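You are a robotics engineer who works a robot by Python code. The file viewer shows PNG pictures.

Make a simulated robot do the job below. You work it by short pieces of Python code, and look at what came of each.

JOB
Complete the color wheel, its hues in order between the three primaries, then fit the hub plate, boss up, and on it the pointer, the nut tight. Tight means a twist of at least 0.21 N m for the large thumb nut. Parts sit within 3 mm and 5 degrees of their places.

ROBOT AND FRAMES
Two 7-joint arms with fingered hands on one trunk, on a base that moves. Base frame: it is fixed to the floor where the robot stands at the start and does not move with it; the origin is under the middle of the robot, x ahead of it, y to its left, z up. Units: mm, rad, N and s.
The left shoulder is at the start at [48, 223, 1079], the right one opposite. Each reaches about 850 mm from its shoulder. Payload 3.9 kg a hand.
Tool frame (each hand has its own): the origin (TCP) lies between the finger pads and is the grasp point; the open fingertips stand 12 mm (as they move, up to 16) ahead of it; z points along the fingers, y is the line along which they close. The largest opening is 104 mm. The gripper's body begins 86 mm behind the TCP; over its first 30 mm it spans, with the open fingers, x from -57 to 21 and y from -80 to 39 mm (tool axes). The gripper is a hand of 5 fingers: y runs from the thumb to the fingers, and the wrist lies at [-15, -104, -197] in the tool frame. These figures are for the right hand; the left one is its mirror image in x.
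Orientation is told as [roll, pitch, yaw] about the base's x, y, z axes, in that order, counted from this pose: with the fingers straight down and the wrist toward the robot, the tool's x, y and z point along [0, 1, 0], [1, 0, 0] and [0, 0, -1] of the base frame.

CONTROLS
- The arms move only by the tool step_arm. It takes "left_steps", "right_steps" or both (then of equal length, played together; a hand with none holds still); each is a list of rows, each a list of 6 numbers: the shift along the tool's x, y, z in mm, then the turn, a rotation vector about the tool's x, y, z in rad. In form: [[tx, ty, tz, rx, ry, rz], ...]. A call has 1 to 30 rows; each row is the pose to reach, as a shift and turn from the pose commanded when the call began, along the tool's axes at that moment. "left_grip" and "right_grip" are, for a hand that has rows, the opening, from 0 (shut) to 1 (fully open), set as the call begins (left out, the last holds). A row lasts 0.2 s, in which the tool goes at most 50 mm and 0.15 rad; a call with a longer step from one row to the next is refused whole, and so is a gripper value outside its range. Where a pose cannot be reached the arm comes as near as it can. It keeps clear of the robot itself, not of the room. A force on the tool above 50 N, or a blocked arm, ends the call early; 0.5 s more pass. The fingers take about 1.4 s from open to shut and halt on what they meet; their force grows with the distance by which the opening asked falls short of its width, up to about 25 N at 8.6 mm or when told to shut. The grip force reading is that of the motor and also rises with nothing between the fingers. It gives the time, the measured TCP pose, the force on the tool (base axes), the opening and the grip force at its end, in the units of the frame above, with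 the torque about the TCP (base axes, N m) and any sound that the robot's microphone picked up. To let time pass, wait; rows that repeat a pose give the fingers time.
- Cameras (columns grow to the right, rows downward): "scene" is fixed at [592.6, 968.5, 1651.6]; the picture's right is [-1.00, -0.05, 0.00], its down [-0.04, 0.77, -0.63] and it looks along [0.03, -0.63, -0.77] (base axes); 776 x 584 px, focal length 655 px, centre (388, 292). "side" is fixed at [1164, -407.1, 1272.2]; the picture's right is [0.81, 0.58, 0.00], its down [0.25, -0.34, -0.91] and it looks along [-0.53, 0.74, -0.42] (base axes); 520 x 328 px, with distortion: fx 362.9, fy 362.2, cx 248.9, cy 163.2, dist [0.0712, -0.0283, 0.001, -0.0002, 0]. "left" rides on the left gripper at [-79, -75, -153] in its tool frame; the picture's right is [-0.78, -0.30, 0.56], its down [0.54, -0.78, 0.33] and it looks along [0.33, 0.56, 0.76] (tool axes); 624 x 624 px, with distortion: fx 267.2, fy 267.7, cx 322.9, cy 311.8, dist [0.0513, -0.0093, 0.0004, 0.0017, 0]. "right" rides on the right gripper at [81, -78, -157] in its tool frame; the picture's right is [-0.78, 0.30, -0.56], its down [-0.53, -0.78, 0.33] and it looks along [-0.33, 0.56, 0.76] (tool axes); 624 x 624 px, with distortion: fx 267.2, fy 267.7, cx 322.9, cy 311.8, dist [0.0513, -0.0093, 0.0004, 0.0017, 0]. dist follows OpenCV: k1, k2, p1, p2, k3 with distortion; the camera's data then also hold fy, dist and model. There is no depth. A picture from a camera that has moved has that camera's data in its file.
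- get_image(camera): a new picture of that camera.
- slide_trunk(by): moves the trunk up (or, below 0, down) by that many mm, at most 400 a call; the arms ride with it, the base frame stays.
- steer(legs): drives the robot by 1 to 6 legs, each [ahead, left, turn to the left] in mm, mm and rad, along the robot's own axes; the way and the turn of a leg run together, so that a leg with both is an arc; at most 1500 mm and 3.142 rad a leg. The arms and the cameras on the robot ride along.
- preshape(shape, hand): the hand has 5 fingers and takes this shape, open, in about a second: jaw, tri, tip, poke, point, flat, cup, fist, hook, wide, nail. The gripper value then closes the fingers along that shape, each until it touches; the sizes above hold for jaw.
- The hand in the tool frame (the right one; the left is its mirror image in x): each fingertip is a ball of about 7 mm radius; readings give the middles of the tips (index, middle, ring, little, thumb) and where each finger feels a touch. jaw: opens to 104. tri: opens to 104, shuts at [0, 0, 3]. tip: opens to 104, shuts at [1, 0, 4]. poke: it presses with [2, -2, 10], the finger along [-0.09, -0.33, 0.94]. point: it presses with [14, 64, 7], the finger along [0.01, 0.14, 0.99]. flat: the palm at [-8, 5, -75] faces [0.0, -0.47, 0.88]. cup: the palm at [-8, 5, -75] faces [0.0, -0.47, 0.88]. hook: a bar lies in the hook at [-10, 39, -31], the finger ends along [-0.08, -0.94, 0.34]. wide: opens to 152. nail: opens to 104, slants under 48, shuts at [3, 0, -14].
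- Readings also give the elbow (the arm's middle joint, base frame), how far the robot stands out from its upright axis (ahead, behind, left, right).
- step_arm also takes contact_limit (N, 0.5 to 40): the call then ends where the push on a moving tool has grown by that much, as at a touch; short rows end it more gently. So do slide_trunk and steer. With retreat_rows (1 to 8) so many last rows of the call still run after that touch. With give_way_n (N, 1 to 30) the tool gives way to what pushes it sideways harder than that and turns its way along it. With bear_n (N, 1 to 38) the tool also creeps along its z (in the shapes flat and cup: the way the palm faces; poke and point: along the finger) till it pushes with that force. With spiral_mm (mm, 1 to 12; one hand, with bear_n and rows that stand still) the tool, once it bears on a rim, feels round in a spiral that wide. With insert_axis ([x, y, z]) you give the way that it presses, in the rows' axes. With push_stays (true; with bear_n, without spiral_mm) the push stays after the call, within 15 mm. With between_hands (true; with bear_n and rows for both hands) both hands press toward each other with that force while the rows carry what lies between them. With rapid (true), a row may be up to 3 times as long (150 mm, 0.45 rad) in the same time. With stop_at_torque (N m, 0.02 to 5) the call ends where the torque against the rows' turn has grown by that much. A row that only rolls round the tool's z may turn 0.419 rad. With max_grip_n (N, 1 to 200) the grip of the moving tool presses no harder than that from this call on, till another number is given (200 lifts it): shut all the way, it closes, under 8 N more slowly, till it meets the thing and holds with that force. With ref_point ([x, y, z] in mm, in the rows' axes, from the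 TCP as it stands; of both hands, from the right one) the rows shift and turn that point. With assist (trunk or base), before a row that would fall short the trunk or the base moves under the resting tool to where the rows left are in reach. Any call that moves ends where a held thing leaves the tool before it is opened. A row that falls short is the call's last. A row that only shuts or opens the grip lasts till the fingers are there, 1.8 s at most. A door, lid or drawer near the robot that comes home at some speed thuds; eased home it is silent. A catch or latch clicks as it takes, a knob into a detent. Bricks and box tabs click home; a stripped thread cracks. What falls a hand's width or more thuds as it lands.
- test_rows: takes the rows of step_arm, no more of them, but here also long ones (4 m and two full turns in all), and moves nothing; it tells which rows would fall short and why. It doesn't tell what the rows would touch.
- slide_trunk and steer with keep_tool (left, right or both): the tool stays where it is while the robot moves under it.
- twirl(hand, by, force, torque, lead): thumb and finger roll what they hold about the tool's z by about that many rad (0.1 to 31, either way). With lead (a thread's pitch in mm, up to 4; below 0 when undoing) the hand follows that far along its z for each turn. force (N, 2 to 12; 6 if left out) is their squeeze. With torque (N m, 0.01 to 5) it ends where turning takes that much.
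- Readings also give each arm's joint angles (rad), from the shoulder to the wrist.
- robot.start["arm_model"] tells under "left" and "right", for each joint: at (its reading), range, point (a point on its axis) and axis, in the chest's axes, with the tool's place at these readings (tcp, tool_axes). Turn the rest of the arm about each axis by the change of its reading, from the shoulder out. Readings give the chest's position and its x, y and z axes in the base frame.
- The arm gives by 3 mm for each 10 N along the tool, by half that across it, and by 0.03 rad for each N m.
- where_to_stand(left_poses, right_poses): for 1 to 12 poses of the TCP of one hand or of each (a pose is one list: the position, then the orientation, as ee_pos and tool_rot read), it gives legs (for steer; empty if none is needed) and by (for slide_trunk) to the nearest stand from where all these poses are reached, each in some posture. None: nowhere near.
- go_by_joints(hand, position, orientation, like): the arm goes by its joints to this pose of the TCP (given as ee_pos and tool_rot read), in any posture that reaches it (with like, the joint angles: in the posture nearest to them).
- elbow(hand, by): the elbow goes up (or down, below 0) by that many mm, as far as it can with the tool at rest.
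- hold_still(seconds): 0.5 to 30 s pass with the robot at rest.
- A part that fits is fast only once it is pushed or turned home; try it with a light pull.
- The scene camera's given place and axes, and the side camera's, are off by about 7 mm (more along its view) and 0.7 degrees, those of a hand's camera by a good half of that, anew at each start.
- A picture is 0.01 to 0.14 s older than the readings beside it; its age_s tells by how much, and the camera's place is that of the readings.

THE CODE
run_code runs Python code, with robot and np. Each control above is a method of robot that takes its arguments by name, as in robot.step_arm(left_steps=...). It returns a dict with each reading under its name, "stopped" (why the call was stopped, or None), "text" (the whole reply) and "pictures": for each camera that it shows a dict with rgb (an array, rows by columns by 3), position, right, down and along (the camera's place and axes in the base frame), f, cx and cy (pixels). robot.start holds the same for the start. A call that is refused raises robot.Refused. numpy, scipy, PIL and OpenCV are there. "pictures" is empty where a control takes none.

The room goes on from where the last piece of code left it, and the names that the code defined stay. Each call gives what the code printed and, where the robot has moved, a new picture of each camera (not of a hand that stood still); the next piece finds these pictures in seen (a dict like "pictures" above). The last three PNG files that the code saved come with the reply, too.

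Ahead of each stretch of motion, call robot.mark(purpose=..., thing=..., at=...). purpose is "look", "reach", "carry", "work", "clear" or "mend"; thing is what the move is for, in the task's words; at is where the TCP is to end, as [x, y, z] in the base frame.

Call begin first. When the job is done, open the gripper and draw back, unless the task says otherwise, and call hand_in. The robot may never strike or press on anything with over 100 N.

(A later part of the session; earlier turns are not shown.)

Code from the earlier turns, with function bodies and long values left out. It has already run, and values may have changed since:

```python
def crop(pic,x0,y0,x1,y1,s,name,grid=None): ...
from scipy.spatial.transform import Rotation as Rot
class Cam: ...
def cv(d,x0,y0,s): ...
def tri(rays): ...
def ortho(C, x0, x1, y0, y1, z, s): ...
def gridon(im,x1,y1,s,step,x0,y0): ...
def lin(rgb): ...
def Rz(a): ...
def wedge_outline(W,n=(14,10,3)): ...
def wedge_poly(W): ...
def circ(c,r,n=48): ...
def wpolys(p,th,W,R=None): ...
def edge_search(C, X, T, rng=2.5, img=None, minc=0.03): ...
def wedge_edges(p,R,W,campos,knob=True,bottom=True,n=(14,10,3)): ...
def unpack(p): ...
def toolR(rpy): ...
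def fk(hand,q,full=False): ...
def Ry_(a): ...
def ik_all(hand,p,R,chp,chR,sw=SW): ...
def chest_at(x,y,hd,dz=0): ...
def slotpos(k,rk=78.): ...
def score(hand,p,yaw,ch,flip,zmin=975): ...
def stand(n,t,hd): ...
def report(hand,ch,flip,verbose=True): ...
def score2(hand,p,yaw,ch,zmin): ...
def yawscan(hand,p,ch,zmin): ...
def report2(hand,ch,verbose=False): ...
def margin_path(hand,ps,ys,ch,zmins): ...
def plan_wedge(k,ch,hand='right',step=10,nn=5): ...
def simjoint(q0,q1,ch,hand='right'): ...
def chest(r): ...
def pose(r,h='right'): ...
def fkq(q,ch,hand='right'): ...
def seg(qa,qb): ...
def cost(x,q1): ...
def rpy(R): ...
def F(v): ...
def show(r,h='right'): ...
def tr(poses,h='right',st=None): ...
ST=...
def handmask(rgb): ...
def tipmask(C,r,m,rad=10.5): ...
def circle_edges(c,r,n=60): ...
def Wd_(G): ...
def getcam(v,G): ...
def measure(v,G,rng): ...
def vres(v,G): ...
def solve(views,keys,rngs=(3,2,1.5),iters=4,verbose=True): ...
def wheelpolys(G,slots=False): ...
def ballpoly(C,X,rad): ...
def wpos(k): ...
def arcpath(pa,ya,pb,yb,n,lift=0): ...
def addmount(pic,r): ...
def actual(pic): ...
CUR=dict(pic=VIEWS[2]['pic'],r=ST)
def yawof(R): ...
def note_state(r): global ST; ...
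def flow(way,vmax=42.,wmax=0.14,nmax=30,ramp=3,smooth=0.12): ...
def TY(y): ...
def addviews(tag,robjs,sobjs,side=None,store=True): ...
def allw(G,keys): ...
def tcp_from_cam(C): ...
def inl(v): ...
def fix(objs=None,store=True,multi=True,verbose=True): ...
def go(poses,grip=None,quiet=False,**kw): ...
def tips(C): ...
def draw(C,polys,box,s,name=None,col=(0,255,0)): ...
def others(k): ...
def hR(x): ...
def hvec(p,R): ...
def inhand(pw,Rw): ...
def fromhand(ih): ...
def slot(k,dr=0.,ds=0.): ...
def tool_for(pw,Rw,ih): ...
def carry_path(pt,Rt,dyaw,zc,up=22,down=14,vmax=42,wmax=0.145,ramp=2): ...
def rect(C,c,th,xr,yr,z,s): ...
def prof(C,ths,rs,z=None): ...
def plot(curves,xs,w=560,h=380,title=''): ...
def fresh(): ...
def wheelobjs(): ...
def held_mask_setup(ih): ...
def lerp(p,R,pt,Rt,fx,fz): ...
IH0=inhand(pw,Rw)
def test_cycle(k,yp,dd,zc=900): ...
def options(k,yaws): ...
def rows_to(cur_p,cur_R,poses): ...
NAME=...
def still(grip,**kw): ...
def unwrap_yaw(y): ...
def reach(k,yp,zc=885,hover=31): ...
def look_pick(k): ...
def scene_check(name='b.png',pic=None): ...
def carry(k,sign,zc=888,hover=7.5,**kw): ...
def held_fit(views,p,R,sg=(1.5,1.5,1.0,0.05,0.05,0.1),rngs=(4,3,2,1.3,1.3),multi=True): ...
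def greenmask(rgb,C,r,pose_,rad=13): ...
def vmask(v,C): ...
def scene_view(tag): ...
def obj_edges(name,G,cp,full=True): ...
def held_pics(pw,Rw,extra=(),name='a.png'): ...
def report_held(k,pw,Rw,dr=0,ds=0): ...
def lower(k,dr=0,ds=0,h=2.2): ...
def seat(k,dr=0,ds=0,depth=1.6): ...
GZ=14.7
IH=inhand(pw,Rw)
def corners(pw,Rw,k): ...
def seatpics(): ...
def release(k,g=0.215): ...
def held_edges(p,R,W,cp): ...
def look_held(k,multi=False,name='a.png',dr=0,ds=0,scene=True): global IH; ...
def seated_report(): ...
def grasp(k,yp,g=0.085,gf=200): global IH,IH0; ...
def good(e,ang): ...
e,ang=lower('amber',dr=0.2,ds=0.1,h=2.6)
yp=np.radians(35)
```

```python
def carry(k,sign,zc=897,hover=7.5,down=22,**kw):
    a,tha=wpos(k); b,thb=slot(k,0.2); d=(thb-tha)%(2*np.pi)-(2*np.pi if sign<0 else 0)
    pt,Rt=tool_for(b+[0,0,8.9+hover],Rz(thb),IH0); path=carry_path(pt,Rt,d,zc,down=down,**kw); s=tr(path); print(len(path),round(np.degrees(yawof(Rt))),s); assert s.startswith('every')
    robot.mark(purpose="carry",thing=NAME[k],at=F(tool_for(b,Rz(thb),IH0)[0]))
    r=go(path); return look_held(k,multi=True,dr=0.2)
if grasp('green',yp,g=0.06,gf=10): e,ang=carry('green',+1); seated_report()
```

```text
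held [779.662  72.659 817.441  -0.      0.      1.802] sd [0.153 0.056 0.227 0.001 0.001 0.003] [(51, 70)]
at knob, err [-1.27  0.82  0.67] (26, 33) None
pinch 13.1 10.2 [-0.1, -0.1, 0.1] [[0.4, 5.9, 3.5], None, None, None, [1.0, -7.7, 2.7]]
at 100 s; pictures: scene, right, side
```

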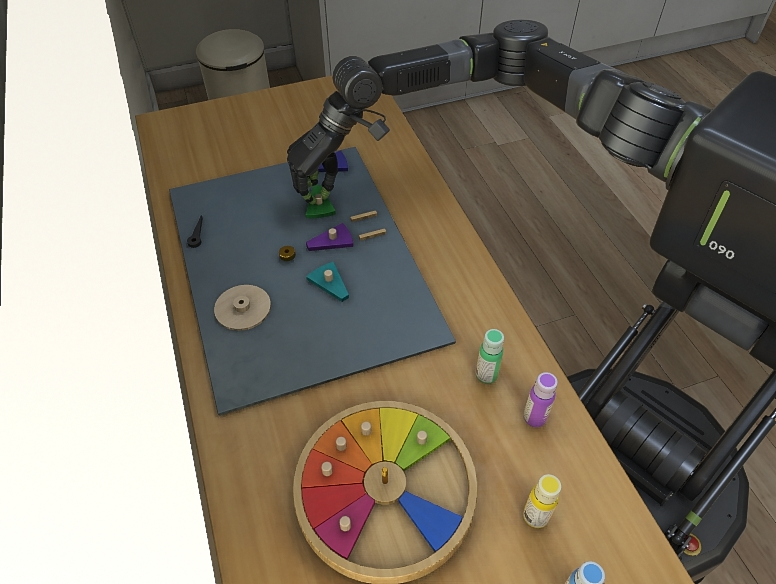

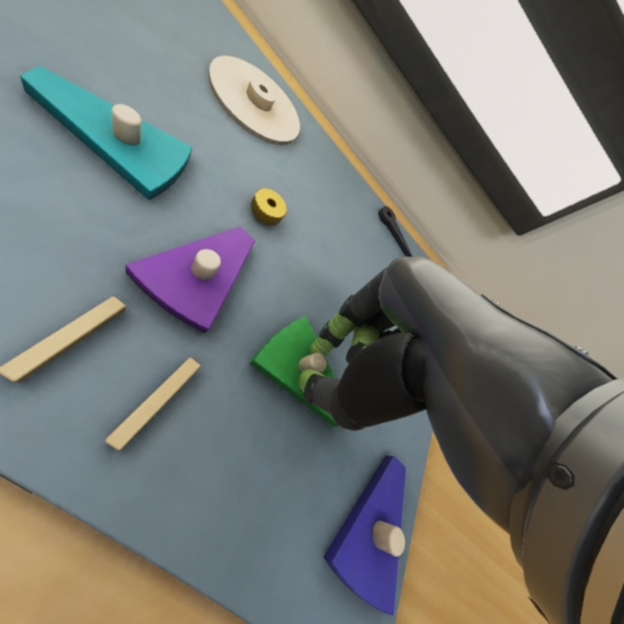

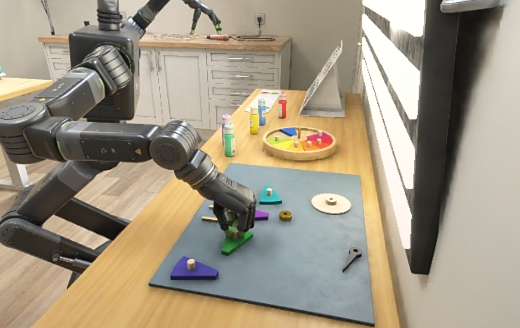

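```python
def after_pinch(k):
    global IH0,IH
    a,tha=wpos(k); v=fix(objs=others(k),multi=False,verbose=False)
    pw,Rw=held_fit([v],a,Rz(tha),sg=(1.5,1.5,0.5,0.001,0.001,0.05),rngs=(3,2,1.3),multi=True); IH0=IH=inhand(pw,Rw); CUR['held']=IH0; print('IH0',IH0[0].round(2),(pw-a).round(2),np.degrees(hvec(pw,Rw)[5]-tha).round(1))
def grasp(k,yp,g=0.06,gf=10):
    a,tha=wpos(k); p,R=CUR['pose']; tgt=a+[0,0,GZ-0.3]-TY(yp)@[0.3,-0.3,0]
    r=go(lerp(p,R,tgt,TY(yp),(0.7,1,1,1),(0.25,0.6,0.88,1)),contact_limit=4,quiet=True); 
    if r['stopped']: show(r); return False
    v=fix(multi=False,verbose=False); i=inl(v).get('w_'+k,(0,1))
    pw,Rw=held_fit([v],a,Rz(tha),sg=(1,1,0.3,0.001,0.001,0.02),rngs=(2,1.3),multi=False); tgt=tgt+(pw-a)*[1,1,0]
    err=CUR['pose'][0]-tgt; print('at knob, err',err.round(2),i,r.get('right_touch'))
    if np.linalg.norm(err)>2.8 or i[0]<0.55*i[1]: return False
    if np.linalg.norm(err)>0.7: r=go([(tgt,TY(yp))],grip=g,max_grip_n=gf,quiet=True)
    r=still(g,max_grip_n=gf); print('pinch',r['right_finger_gap'],r['right_finger_force'],r['right_force'],r.get('right_touch'))
    if not(5<r['right_finger_gap']<16 and r['right_finger_force']>3.5): return False
    after_pinch(k); return True
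after_pinch('green'); e,ang=carry('green',+1); seated_report()
```

```text
held [779.357  72.779 816.724  -0.      0.      1.787] sd [0.196 0.067 0.336 0.001 0.001 0.004] [(37, 37)]
IH0 [ 0.8  -0.89 14.56] [-0.28  0.04 -0.66] -0.8
17 136 every row is in reach
stopped: None | t 104.1 pos [552.3, 589.7, 860.4] rot [-0.002, 0.005, 2.363] F [0.3, 0.5, -0.1] M [-0.01, 0.01, 0.04] gap 12.9 ff 9.9
   q [1.806, 0.726, -1.841, 1.419, 2.246, -1.014, -1.068] elbow [597.9, 229.6, 1108.3] chest [83.0, 297.3, 1090.2]
   >> right_touch: [[1.3, 6.4, 2.4], -, -, -, [-0.4, -7.8, 2.5]]
   >> right joints allow a turn about the tool's z of: [0.698, -2.094]
fix [552.75 588.61 859.7 ] [ 0.887 -0.58   0.039 -0.    -0.002  0.007] {'s_redor': (30, 44), 's_orange': (23, 36), 's_magenta': (29, 48), 's_lime': (24, 38), 's_amber': (25, 41), 'prim0': (28, 28), 'prim1': (14, 28), 'rimo': (29, 31), 'rimi': (12, 12), 'hubc': (6, 10), 'stud': (6, 6)}
held [553.586 586.548 846.422  -0.025   0.     -2.761] sd [0.074 0.059 0.108 0.006 0.005 0.002] [(39, 56), (41, 44)]
IH [ 0.82 -1.96 13.29] dIH [ 0.01 -1.08 -1.27] [0.69 0.66 0.43] | err radial,side,z [-1.74  2.05 15.46] tilt,tilt,yaw deg [ 1.32 -0.57 -0.98]
   redor [ 0.78 -1.12] -0.15
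   orange [ 0.82 -0.11] 0.99
   magenta [-0.41 -0.23] -0.0
   lime [0.75 0.39] 1.36
   amber [-0.21 -0.56] -1.16
at 104 s; pictures: scene, right, side, a.png
```

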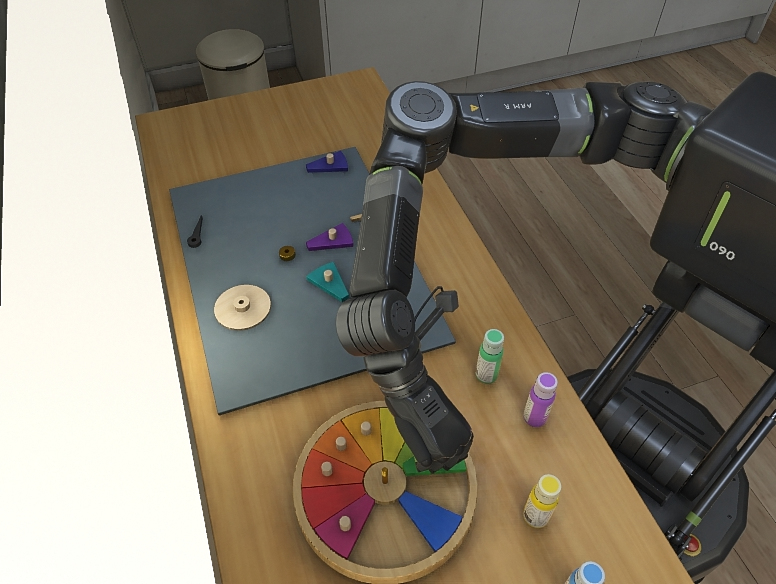

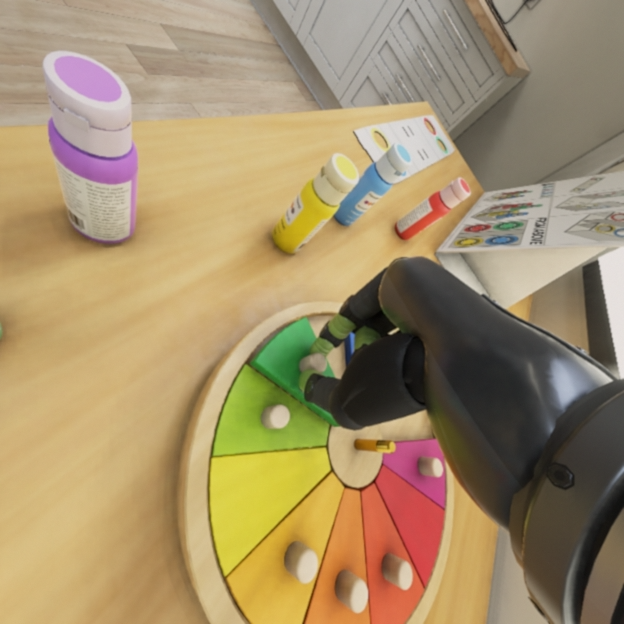

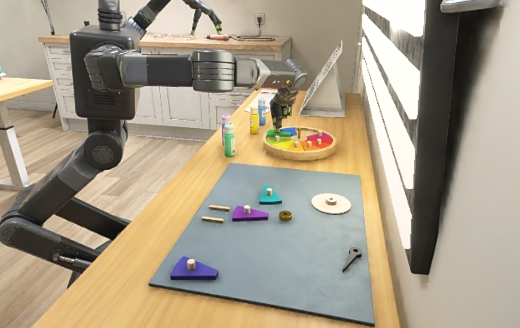

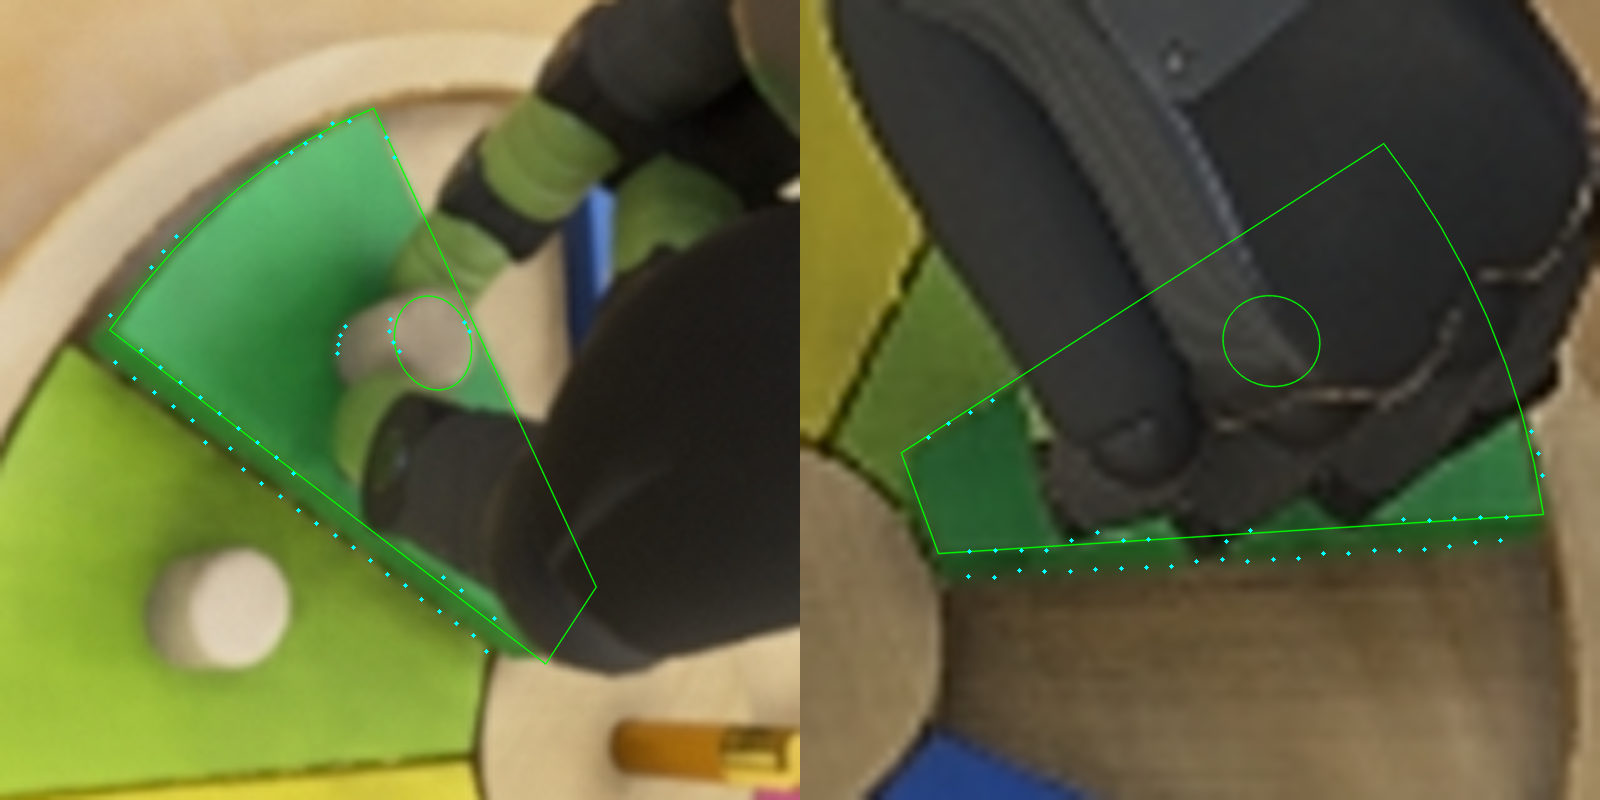

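```python
e,ang=lower('green',dr=0.2,ds=-0.1,h=3.0)
if good(e,ang): r=seat('green',dr=0.2,ds=-0.1,depth=0.8)
else: seatpics()
```

```text
lower None [-0.1, 0.2, -0.2] 10.0
fix [550.73 590.06 856.38] [ 1.189 -1.256  1.343 -0.003 -0.004  0.006] {'s_redor': (30, 38), 's_orange': (20, 31), 's_magenta': (29, 49), 's_lime': (26, 39), 's_amber': (25, 39), 'prim0': (28, 28), 'prim1': (15, 28), 'rimo': (27, 32), 'rimi': (12, 13), 'hubc': (4, 10), 'stud': (8, 8)}
held [551.28  588.421 843.396  -0.005  -0.006  -2.735] sd [0.077 0.058 0.102 0.004 0.004 0.002] [(47, 54), (45, 49)]
IH [ 0.92 -1.62 12.96] dIH [ 0.12 -0.73 -1.6 ] [ 0.85  0.41 -0.08] | err radial,side,z [-0.46 -0.61 12.43] tilt,tilt,yaw deg [0.37 0.19 0.49]
seat stopped in row 6 (right hand): the force on the tool changed by as much as was asked; the commanded pose now lies on the row's line, as far along as the tool got [0.4, -0.4, 0.4] [0.0, 0.0, 0.02] 9.9 height over seat 0.56
IH [ 0.92 -1.62 12.96] dIH [ 0.12 -0.73 -1.6 ] [ 0.85  0.41 -0.08] | err radial,side,z [ 0.08 -0.02  0.56] tilt,tilt,yaw deg [-0.05  0.3   0.06]
at 107 s; pictures: scene, right, side, a.png, b.png
```

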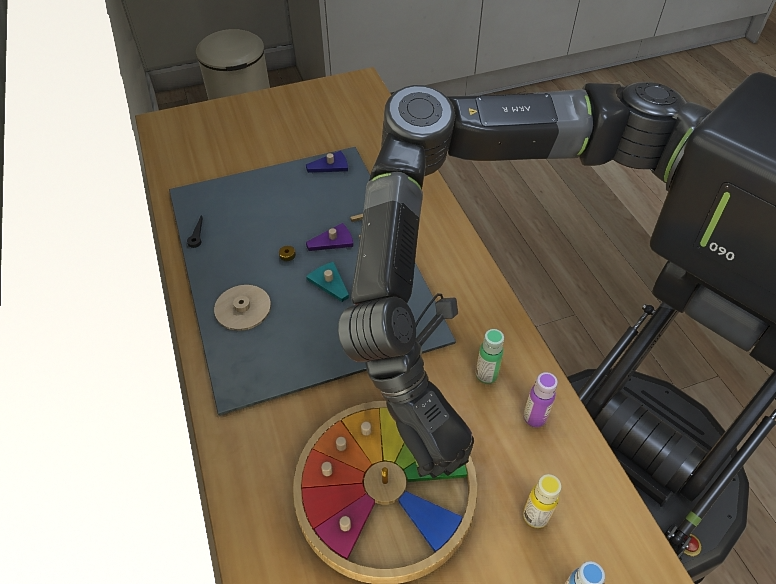

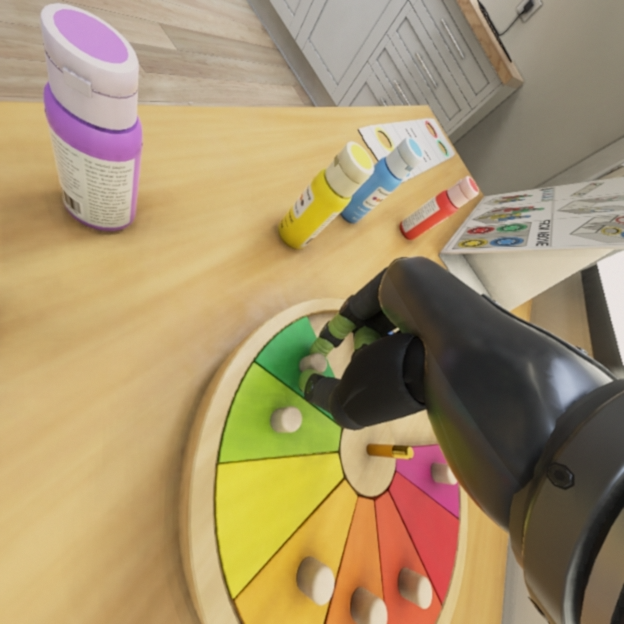

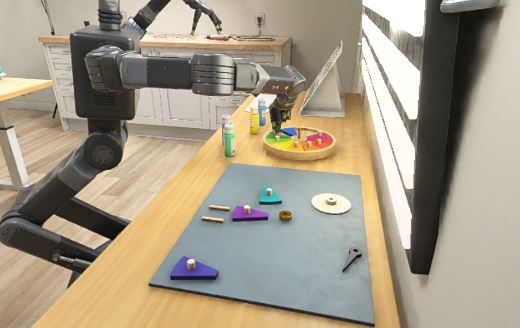

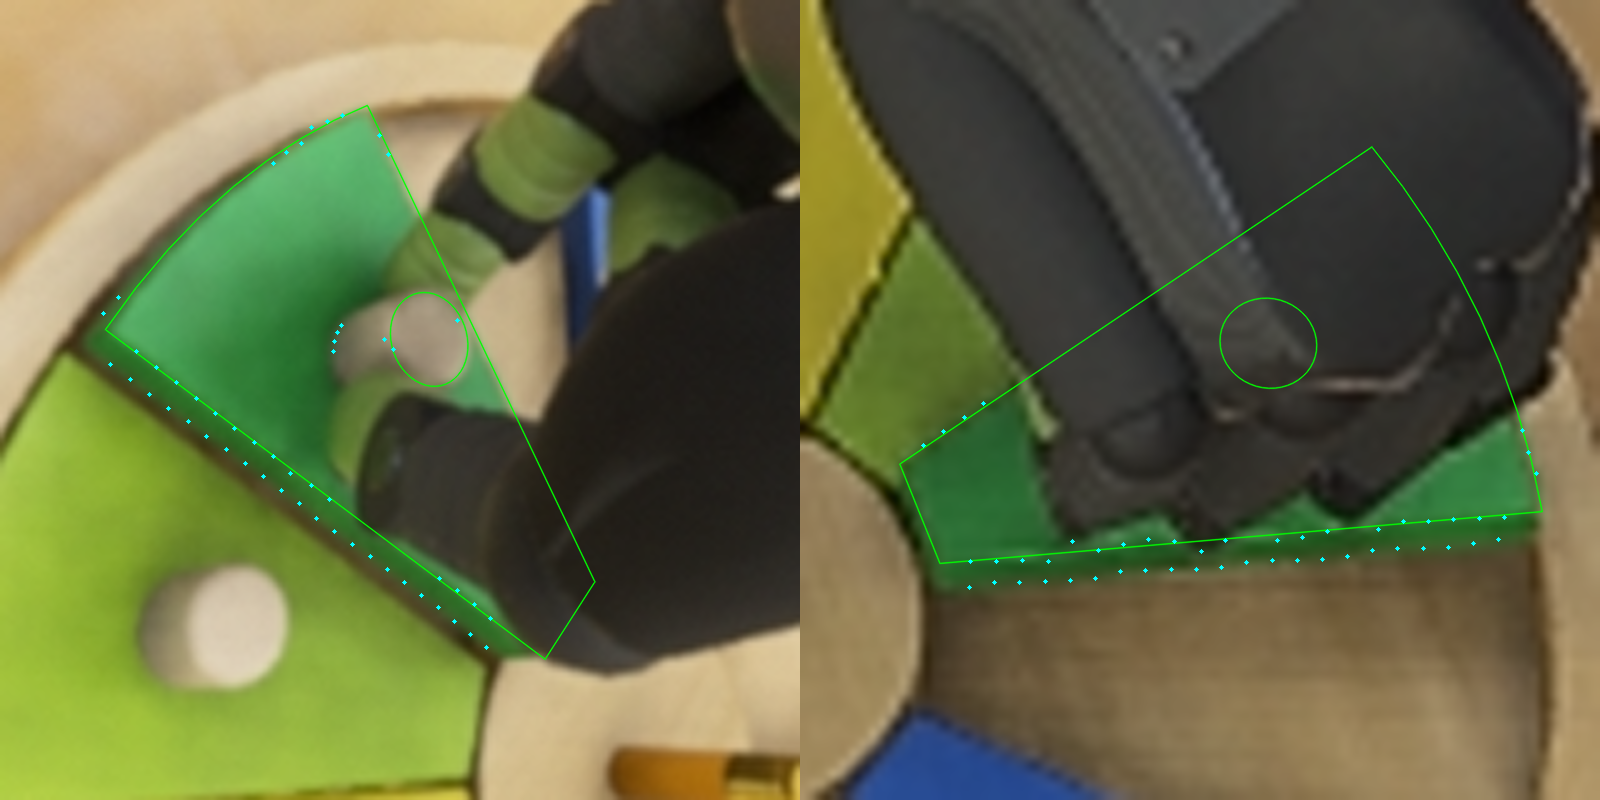

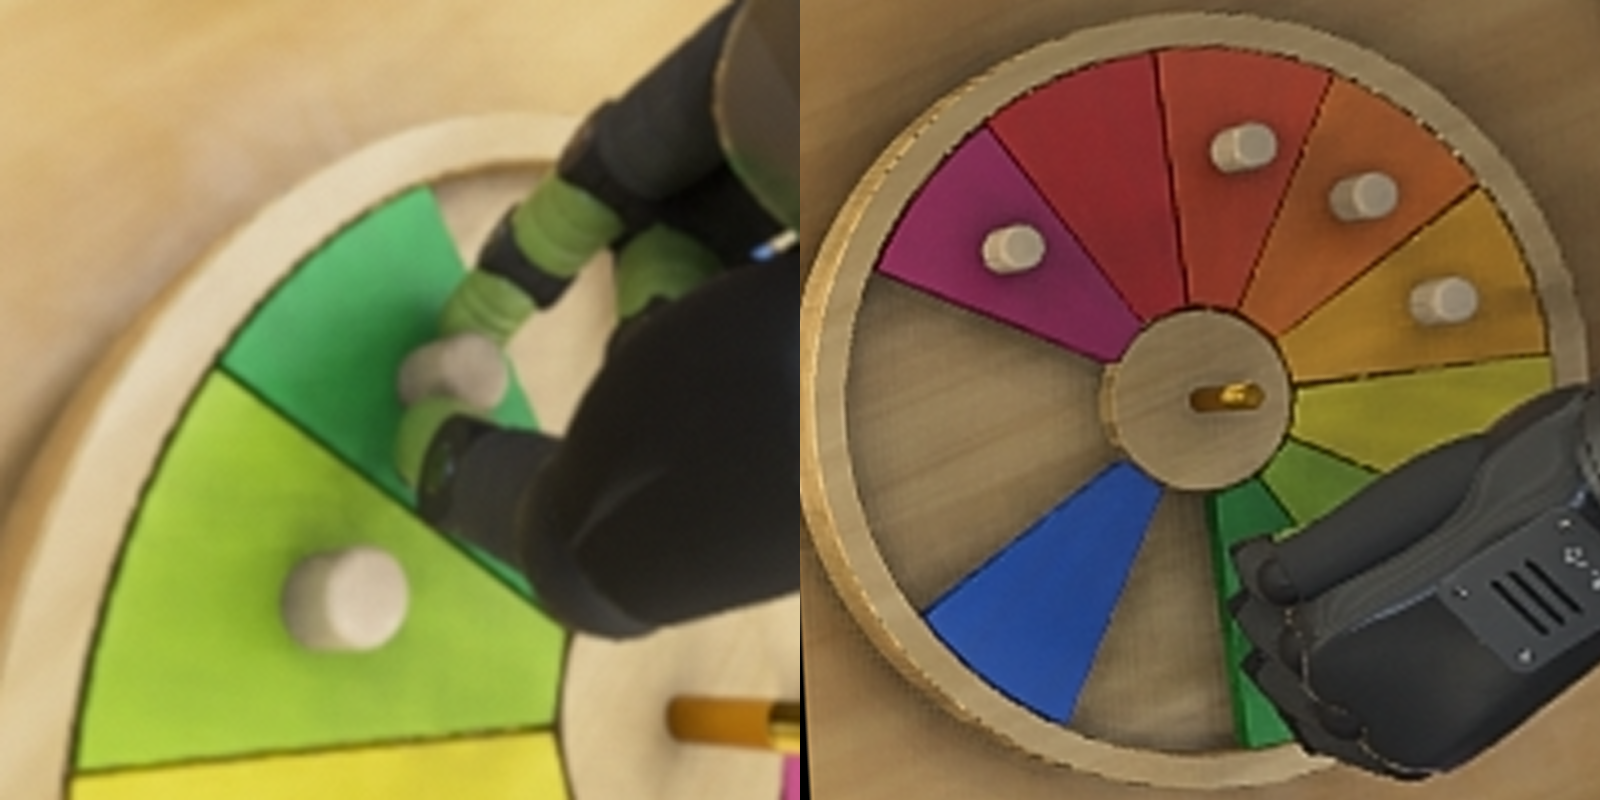

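```python
def blend_rot():
    p,R=CUR['pose']; R1=actual(CUR['pic'])[1]; R2=pose(ST)[1]
    CUR['pose']=(p,Rot.from_matrix(np.array([R,R1,R2])).mean().as_matrix())
options('teal',(110,122,135))
release('green'); blend_rot()
yp=np.radians(122); r=reach('teal',yp,zc=890); ok=look_pick('teal'); scene_check()
```

```text
teal 110 -27 every row is in reach
teal 122 -15 every row is in reach
teal 135 -2 every row is in reach
open 20.9 [-0.4, -0.2, 0.9] None
12 every row is in reach
stopped: None | t 111.7 pos [738.3, 258.6, 845.3] rot [0.001, -0.011, 2.132] F [0.1, -0.1, -0.1] M [0.0, 0.04, -0.01] gap 32.6 ff 0.0
   q [1.791, 1.417, -1.831, 1.243, 2.304, -1.398, -1.592] elbow [559.0, 12.5, 1087.1] chest [82.1, 295.7, 1090.4]
   >> right joints allow a turn about the tool's z of: [4.014, -1.745]
fix r45 [ 1.102  1.164 -0.998  0.    -0.002  0.002] tcp [739.86 257.7  846.42] [ 0.006 -0.009  2.132] {'w_violet': (33, 50), 'w_teal': (34, 41), 's_redor': (47, 53), 's_orange': (27, 52), 's_magenta': (38, 50), 's_lime': (40, 53), 's_amber': (27, 50), 's_green': (29, 48), 'plate': (26, 26), 'prim0': (17, 28), 'prim1': (5, 26), 'prim2': (27, 28), 'rimo': (59, 64), 'rimi': (45, 46), 'hubc': (10, 18), 'stud': (12, 12)}
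offset from knob [ 0.56 -1.17 29.04] inliers (34, 41)
wheel shift [-0.004  0.045  0.     0.003] {'prim0': (28, 28), 'prim1': (13, 28), 'prim2': (28, 28), 'rimo': (60, 71), 'rimi': (32, 48), 'hubc': (23, 23), 'stud': (12, 12)}
   redor [ 0.95 -0.85] -0.14 (53, 58)
   orange [ 1.11 -0.09] 0.8 (51, 58)
   magenta [-0.19  0.03] 0.25 (43, 58)
   lime [0.66 0.65] 0.57 (37, 59)
   amber [-0.12 -0.42] -1.18 (46, 56)
   green [0.36 0.48] -0.29 (39, 59)
at 112 s; pictures: scene, right, side, a.png, b.png
```

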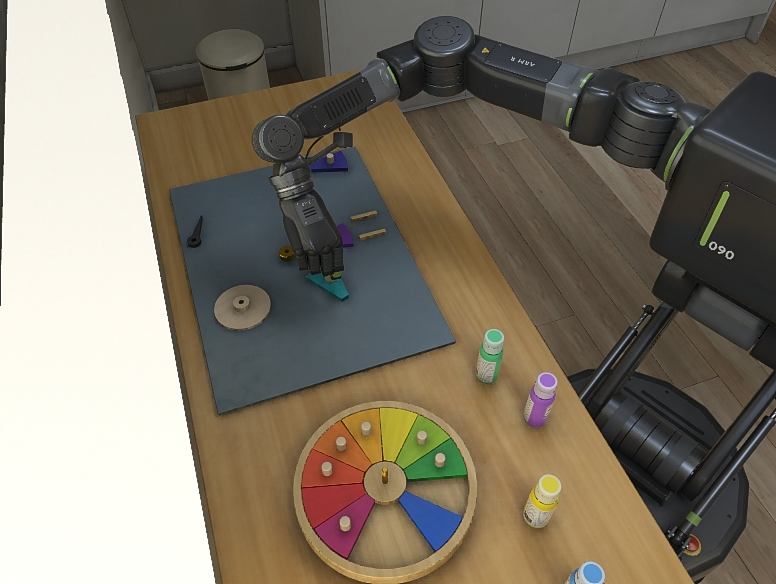

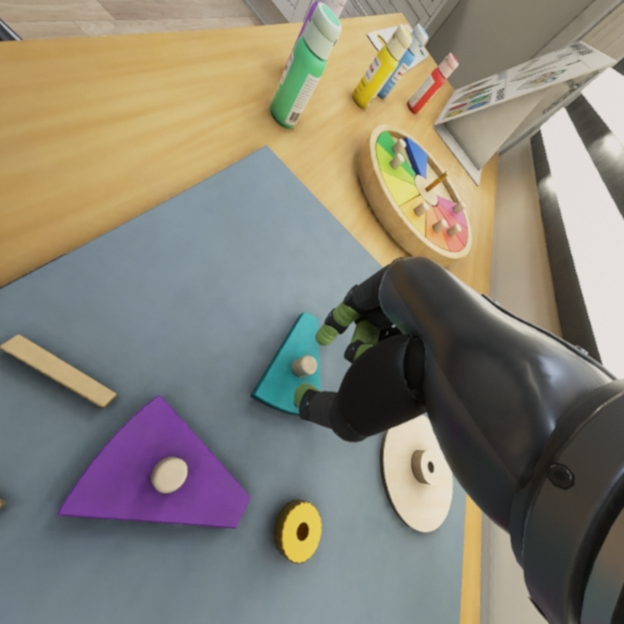

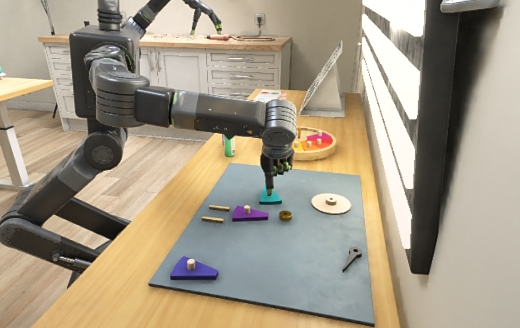

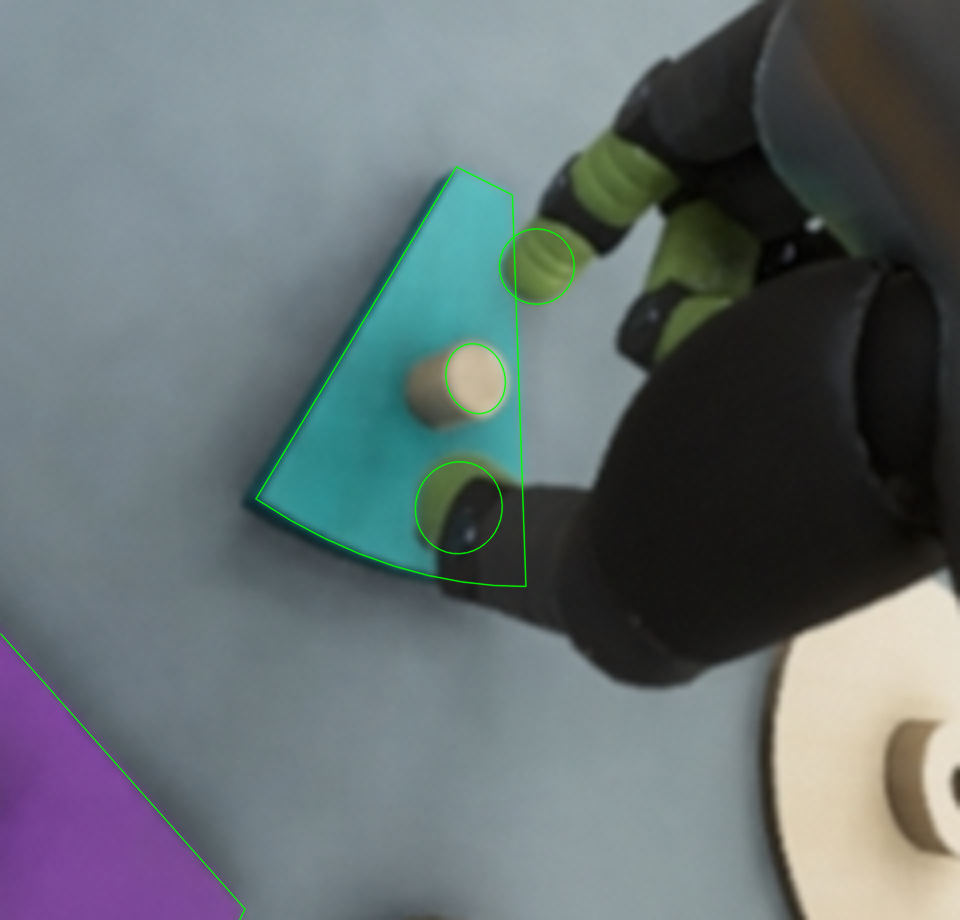

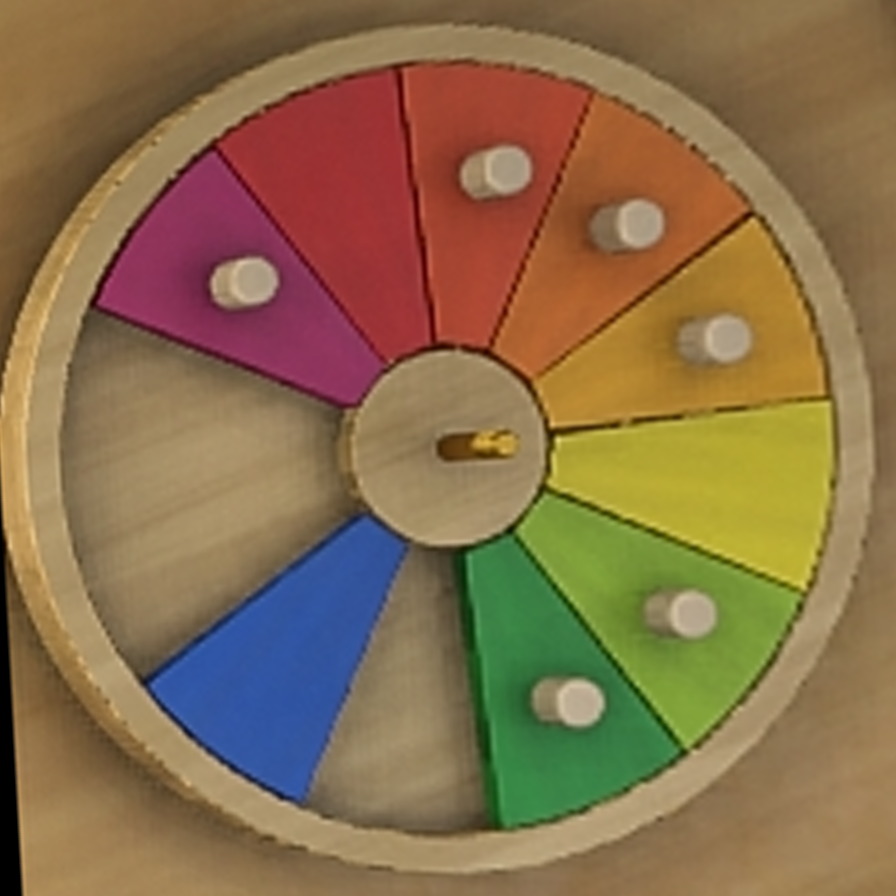

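```python
if grasp('teal',yp): e,ang=carry('teal',-1,zc=900); seated_report()
```

```text
held [739.274 259.002 817.511  -0.      0.     -0.872] sd [0.042 0.122 0.197 0.001 0.001 0.002] [(93, 106)]
at knob, err [0.06 0.96 0.42] (36, 47) None
pinch 11.2 10.1 [0.1, 0.1, 0.4] [[0.9, 5.2, 4.0], None, None, None, [0.4, -7.4, 2.9]]
held [739.371 258.536 817.704  -0.      0.     -0.839] sd [0.048 0.115 0.216 0.001 0.001 0.002] [(84, 94)]
IH0 [ 0.74 -0.58 14.2 ] [ 0.07 -0.33  0.32] 1.9
20 -18 every row is in reach
stopped: None | t 119.4 pos [544.7, 626.8, 861.2] rot [0.009, -0.003, -0.304] F [0.0, -0.3, -1.2] M [-0.02, -0.01, 0.0] gap 11.2 ff 9.3
   q [1.836, 0.283, -1.852, 1.478, 1.246, -1.777, 2.302] elbow [541.6, 360.9, 1121.1] chest [83.3, 299.3, 1088.8]
   >> right_touch: [[2.0, 6.4, 3.4], -, -, -, [-0.4, -7.9, 2.6]]
   >> right joints allow a turn about the tool's z of: [1.222, -4.014]
fix [544.71 626.39 861.11] [ 1.377 -0.355  1.354 -0.003 -0.002  0.001] {'s_redor': (46, 56), 's_orange': (39, 54), 's_magenta': (38, 47), 's_lime': (4, 4), 's_amber': (16, 25), 's_green': (6, 7), 'prim1': (23, 28), 'prim2': (18, 18), 'rimo': (48, 49), 'rimi': (19, 28), 'hubc': (14, 14), 'stud': (12, 12)}
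held [544.462 627.798 846.988   0.013   0.023   3.007] sd [0.066 0.112 0.252 0.005 0.004 0.002] [(78, 90), (67, 84)]
IH [ 1.1  -0.61 14.14] dIH [ 0.36 -0.03 -0.06] [ 1.37 -0.24  0.51] | err radial,side,z [ 1.49 -0.18 16.02] tilt,tilt,yaw deg [-0.6  -1.39 -0.5 ]
   redor [ 0.69 -1.27] 0.0
   orange [ 0.98 -0.32] 0.94
   magenta [ 0.27 -0.31] 0.37
   lime [0.57 0.66] 0.72
   amber [-0.55 -0.62] -1.02
   green [-0.45  0.65] -0.17
at 119 s; pictures: scene, right, side, a.png
```

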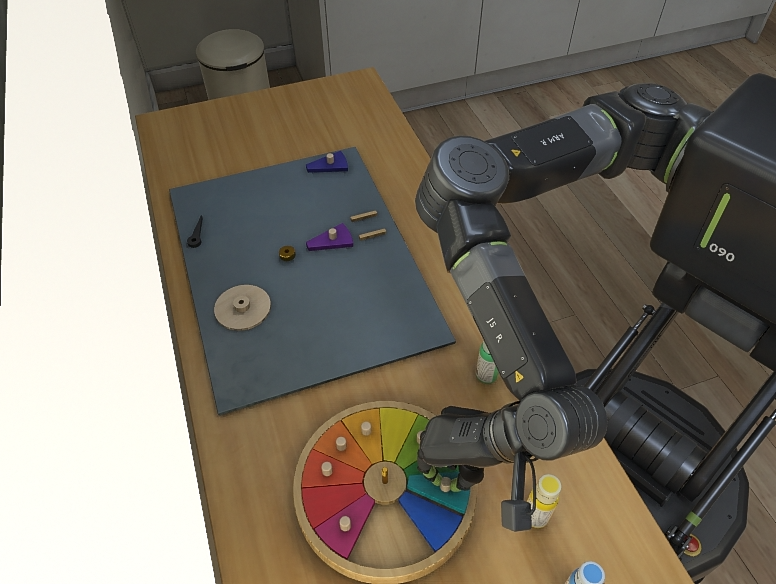

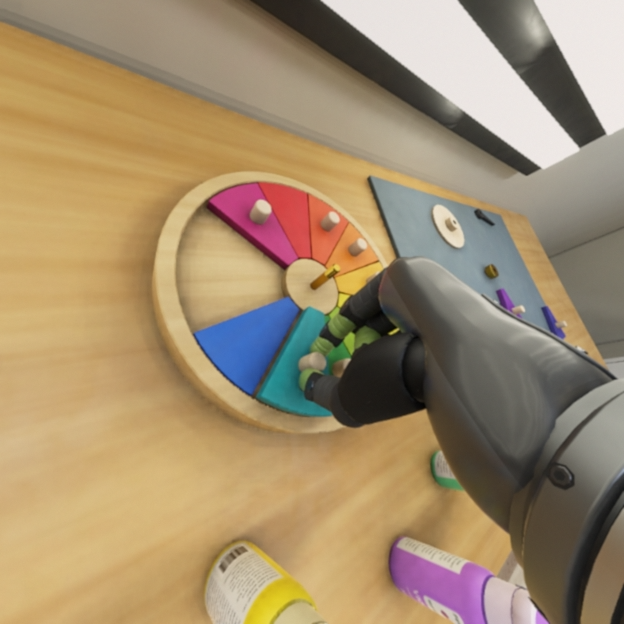

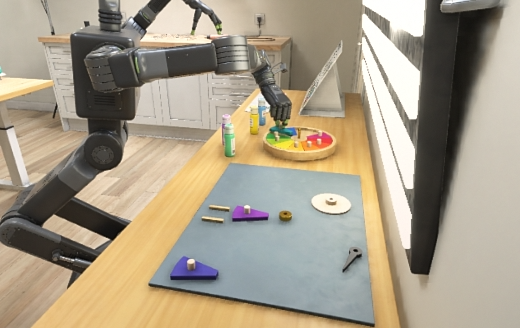

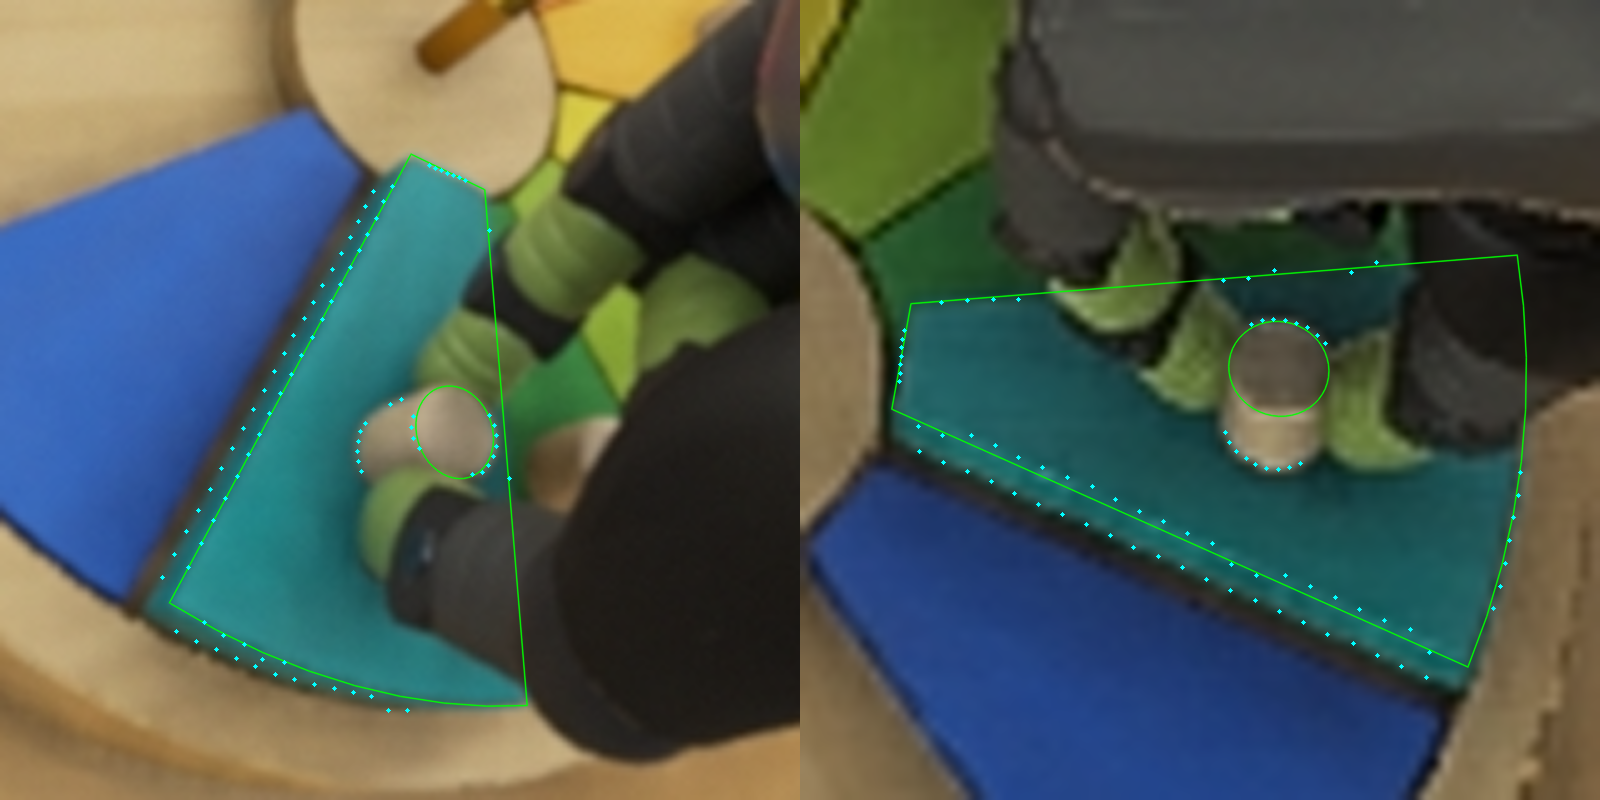

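```python
e,ang=lower('teal',dr=0.2,ds=0.25,h=3.0)
if good(e,ang): r=seat('teal',dr=0.2,ds=0.25,depth=0.8)
else: seatpics()
```

```text
lower None [-0.1, -0.2, 0.5] 9.9
fix [545.31 625.5  857.4 ] [ 0.912 -1.475  0.344 -0.003 -0.003  0.002] {'s_redor': (43, 55), 's_orange': (35, 54), 's_magenta': (39, 49), 's_lime': (4, 4), 's_amber': (19, 20), 's_green': (8, 8), 'prim1': (21, 28), 'prim2': (14, 14), 'rimo': (48, 48), 'rimi': (18, 28), 'hubc': (14, 14), 'stud': (12, 12)}
held [545.419 626.642 843.089  -0.012   0.002   3.017] sd [0.059 0.093 0.194 0.004 0.003 0.002] [(83, 94), (68, 80)]
IH [ 1.05 -0.55 14.31] dIH [0.31 0.03 0.11] [ 1.31 -0.92  0.44] | err radial,side,z [ 0.18  0.8  12.12] tilt,tilt,yaw deg [ 0.72 -0.02  0.05]
seat None [1.0, 0.2, 2.1] [-0.02, 0.02, -0.04] 9.9 height over seat -0.01
IH [ 1.05 -0.55 14.31] dIH [0.31 0.03 0.11] [ 1.31 -0.92  0.44] | err radial,side,z [ 0.31 -0.01 -0.01] tilt,tilt,yaw deg [ 0.28 -0.04  0.  ]
at 122 s; pictures: scene, right, side, a.png, b.png
```

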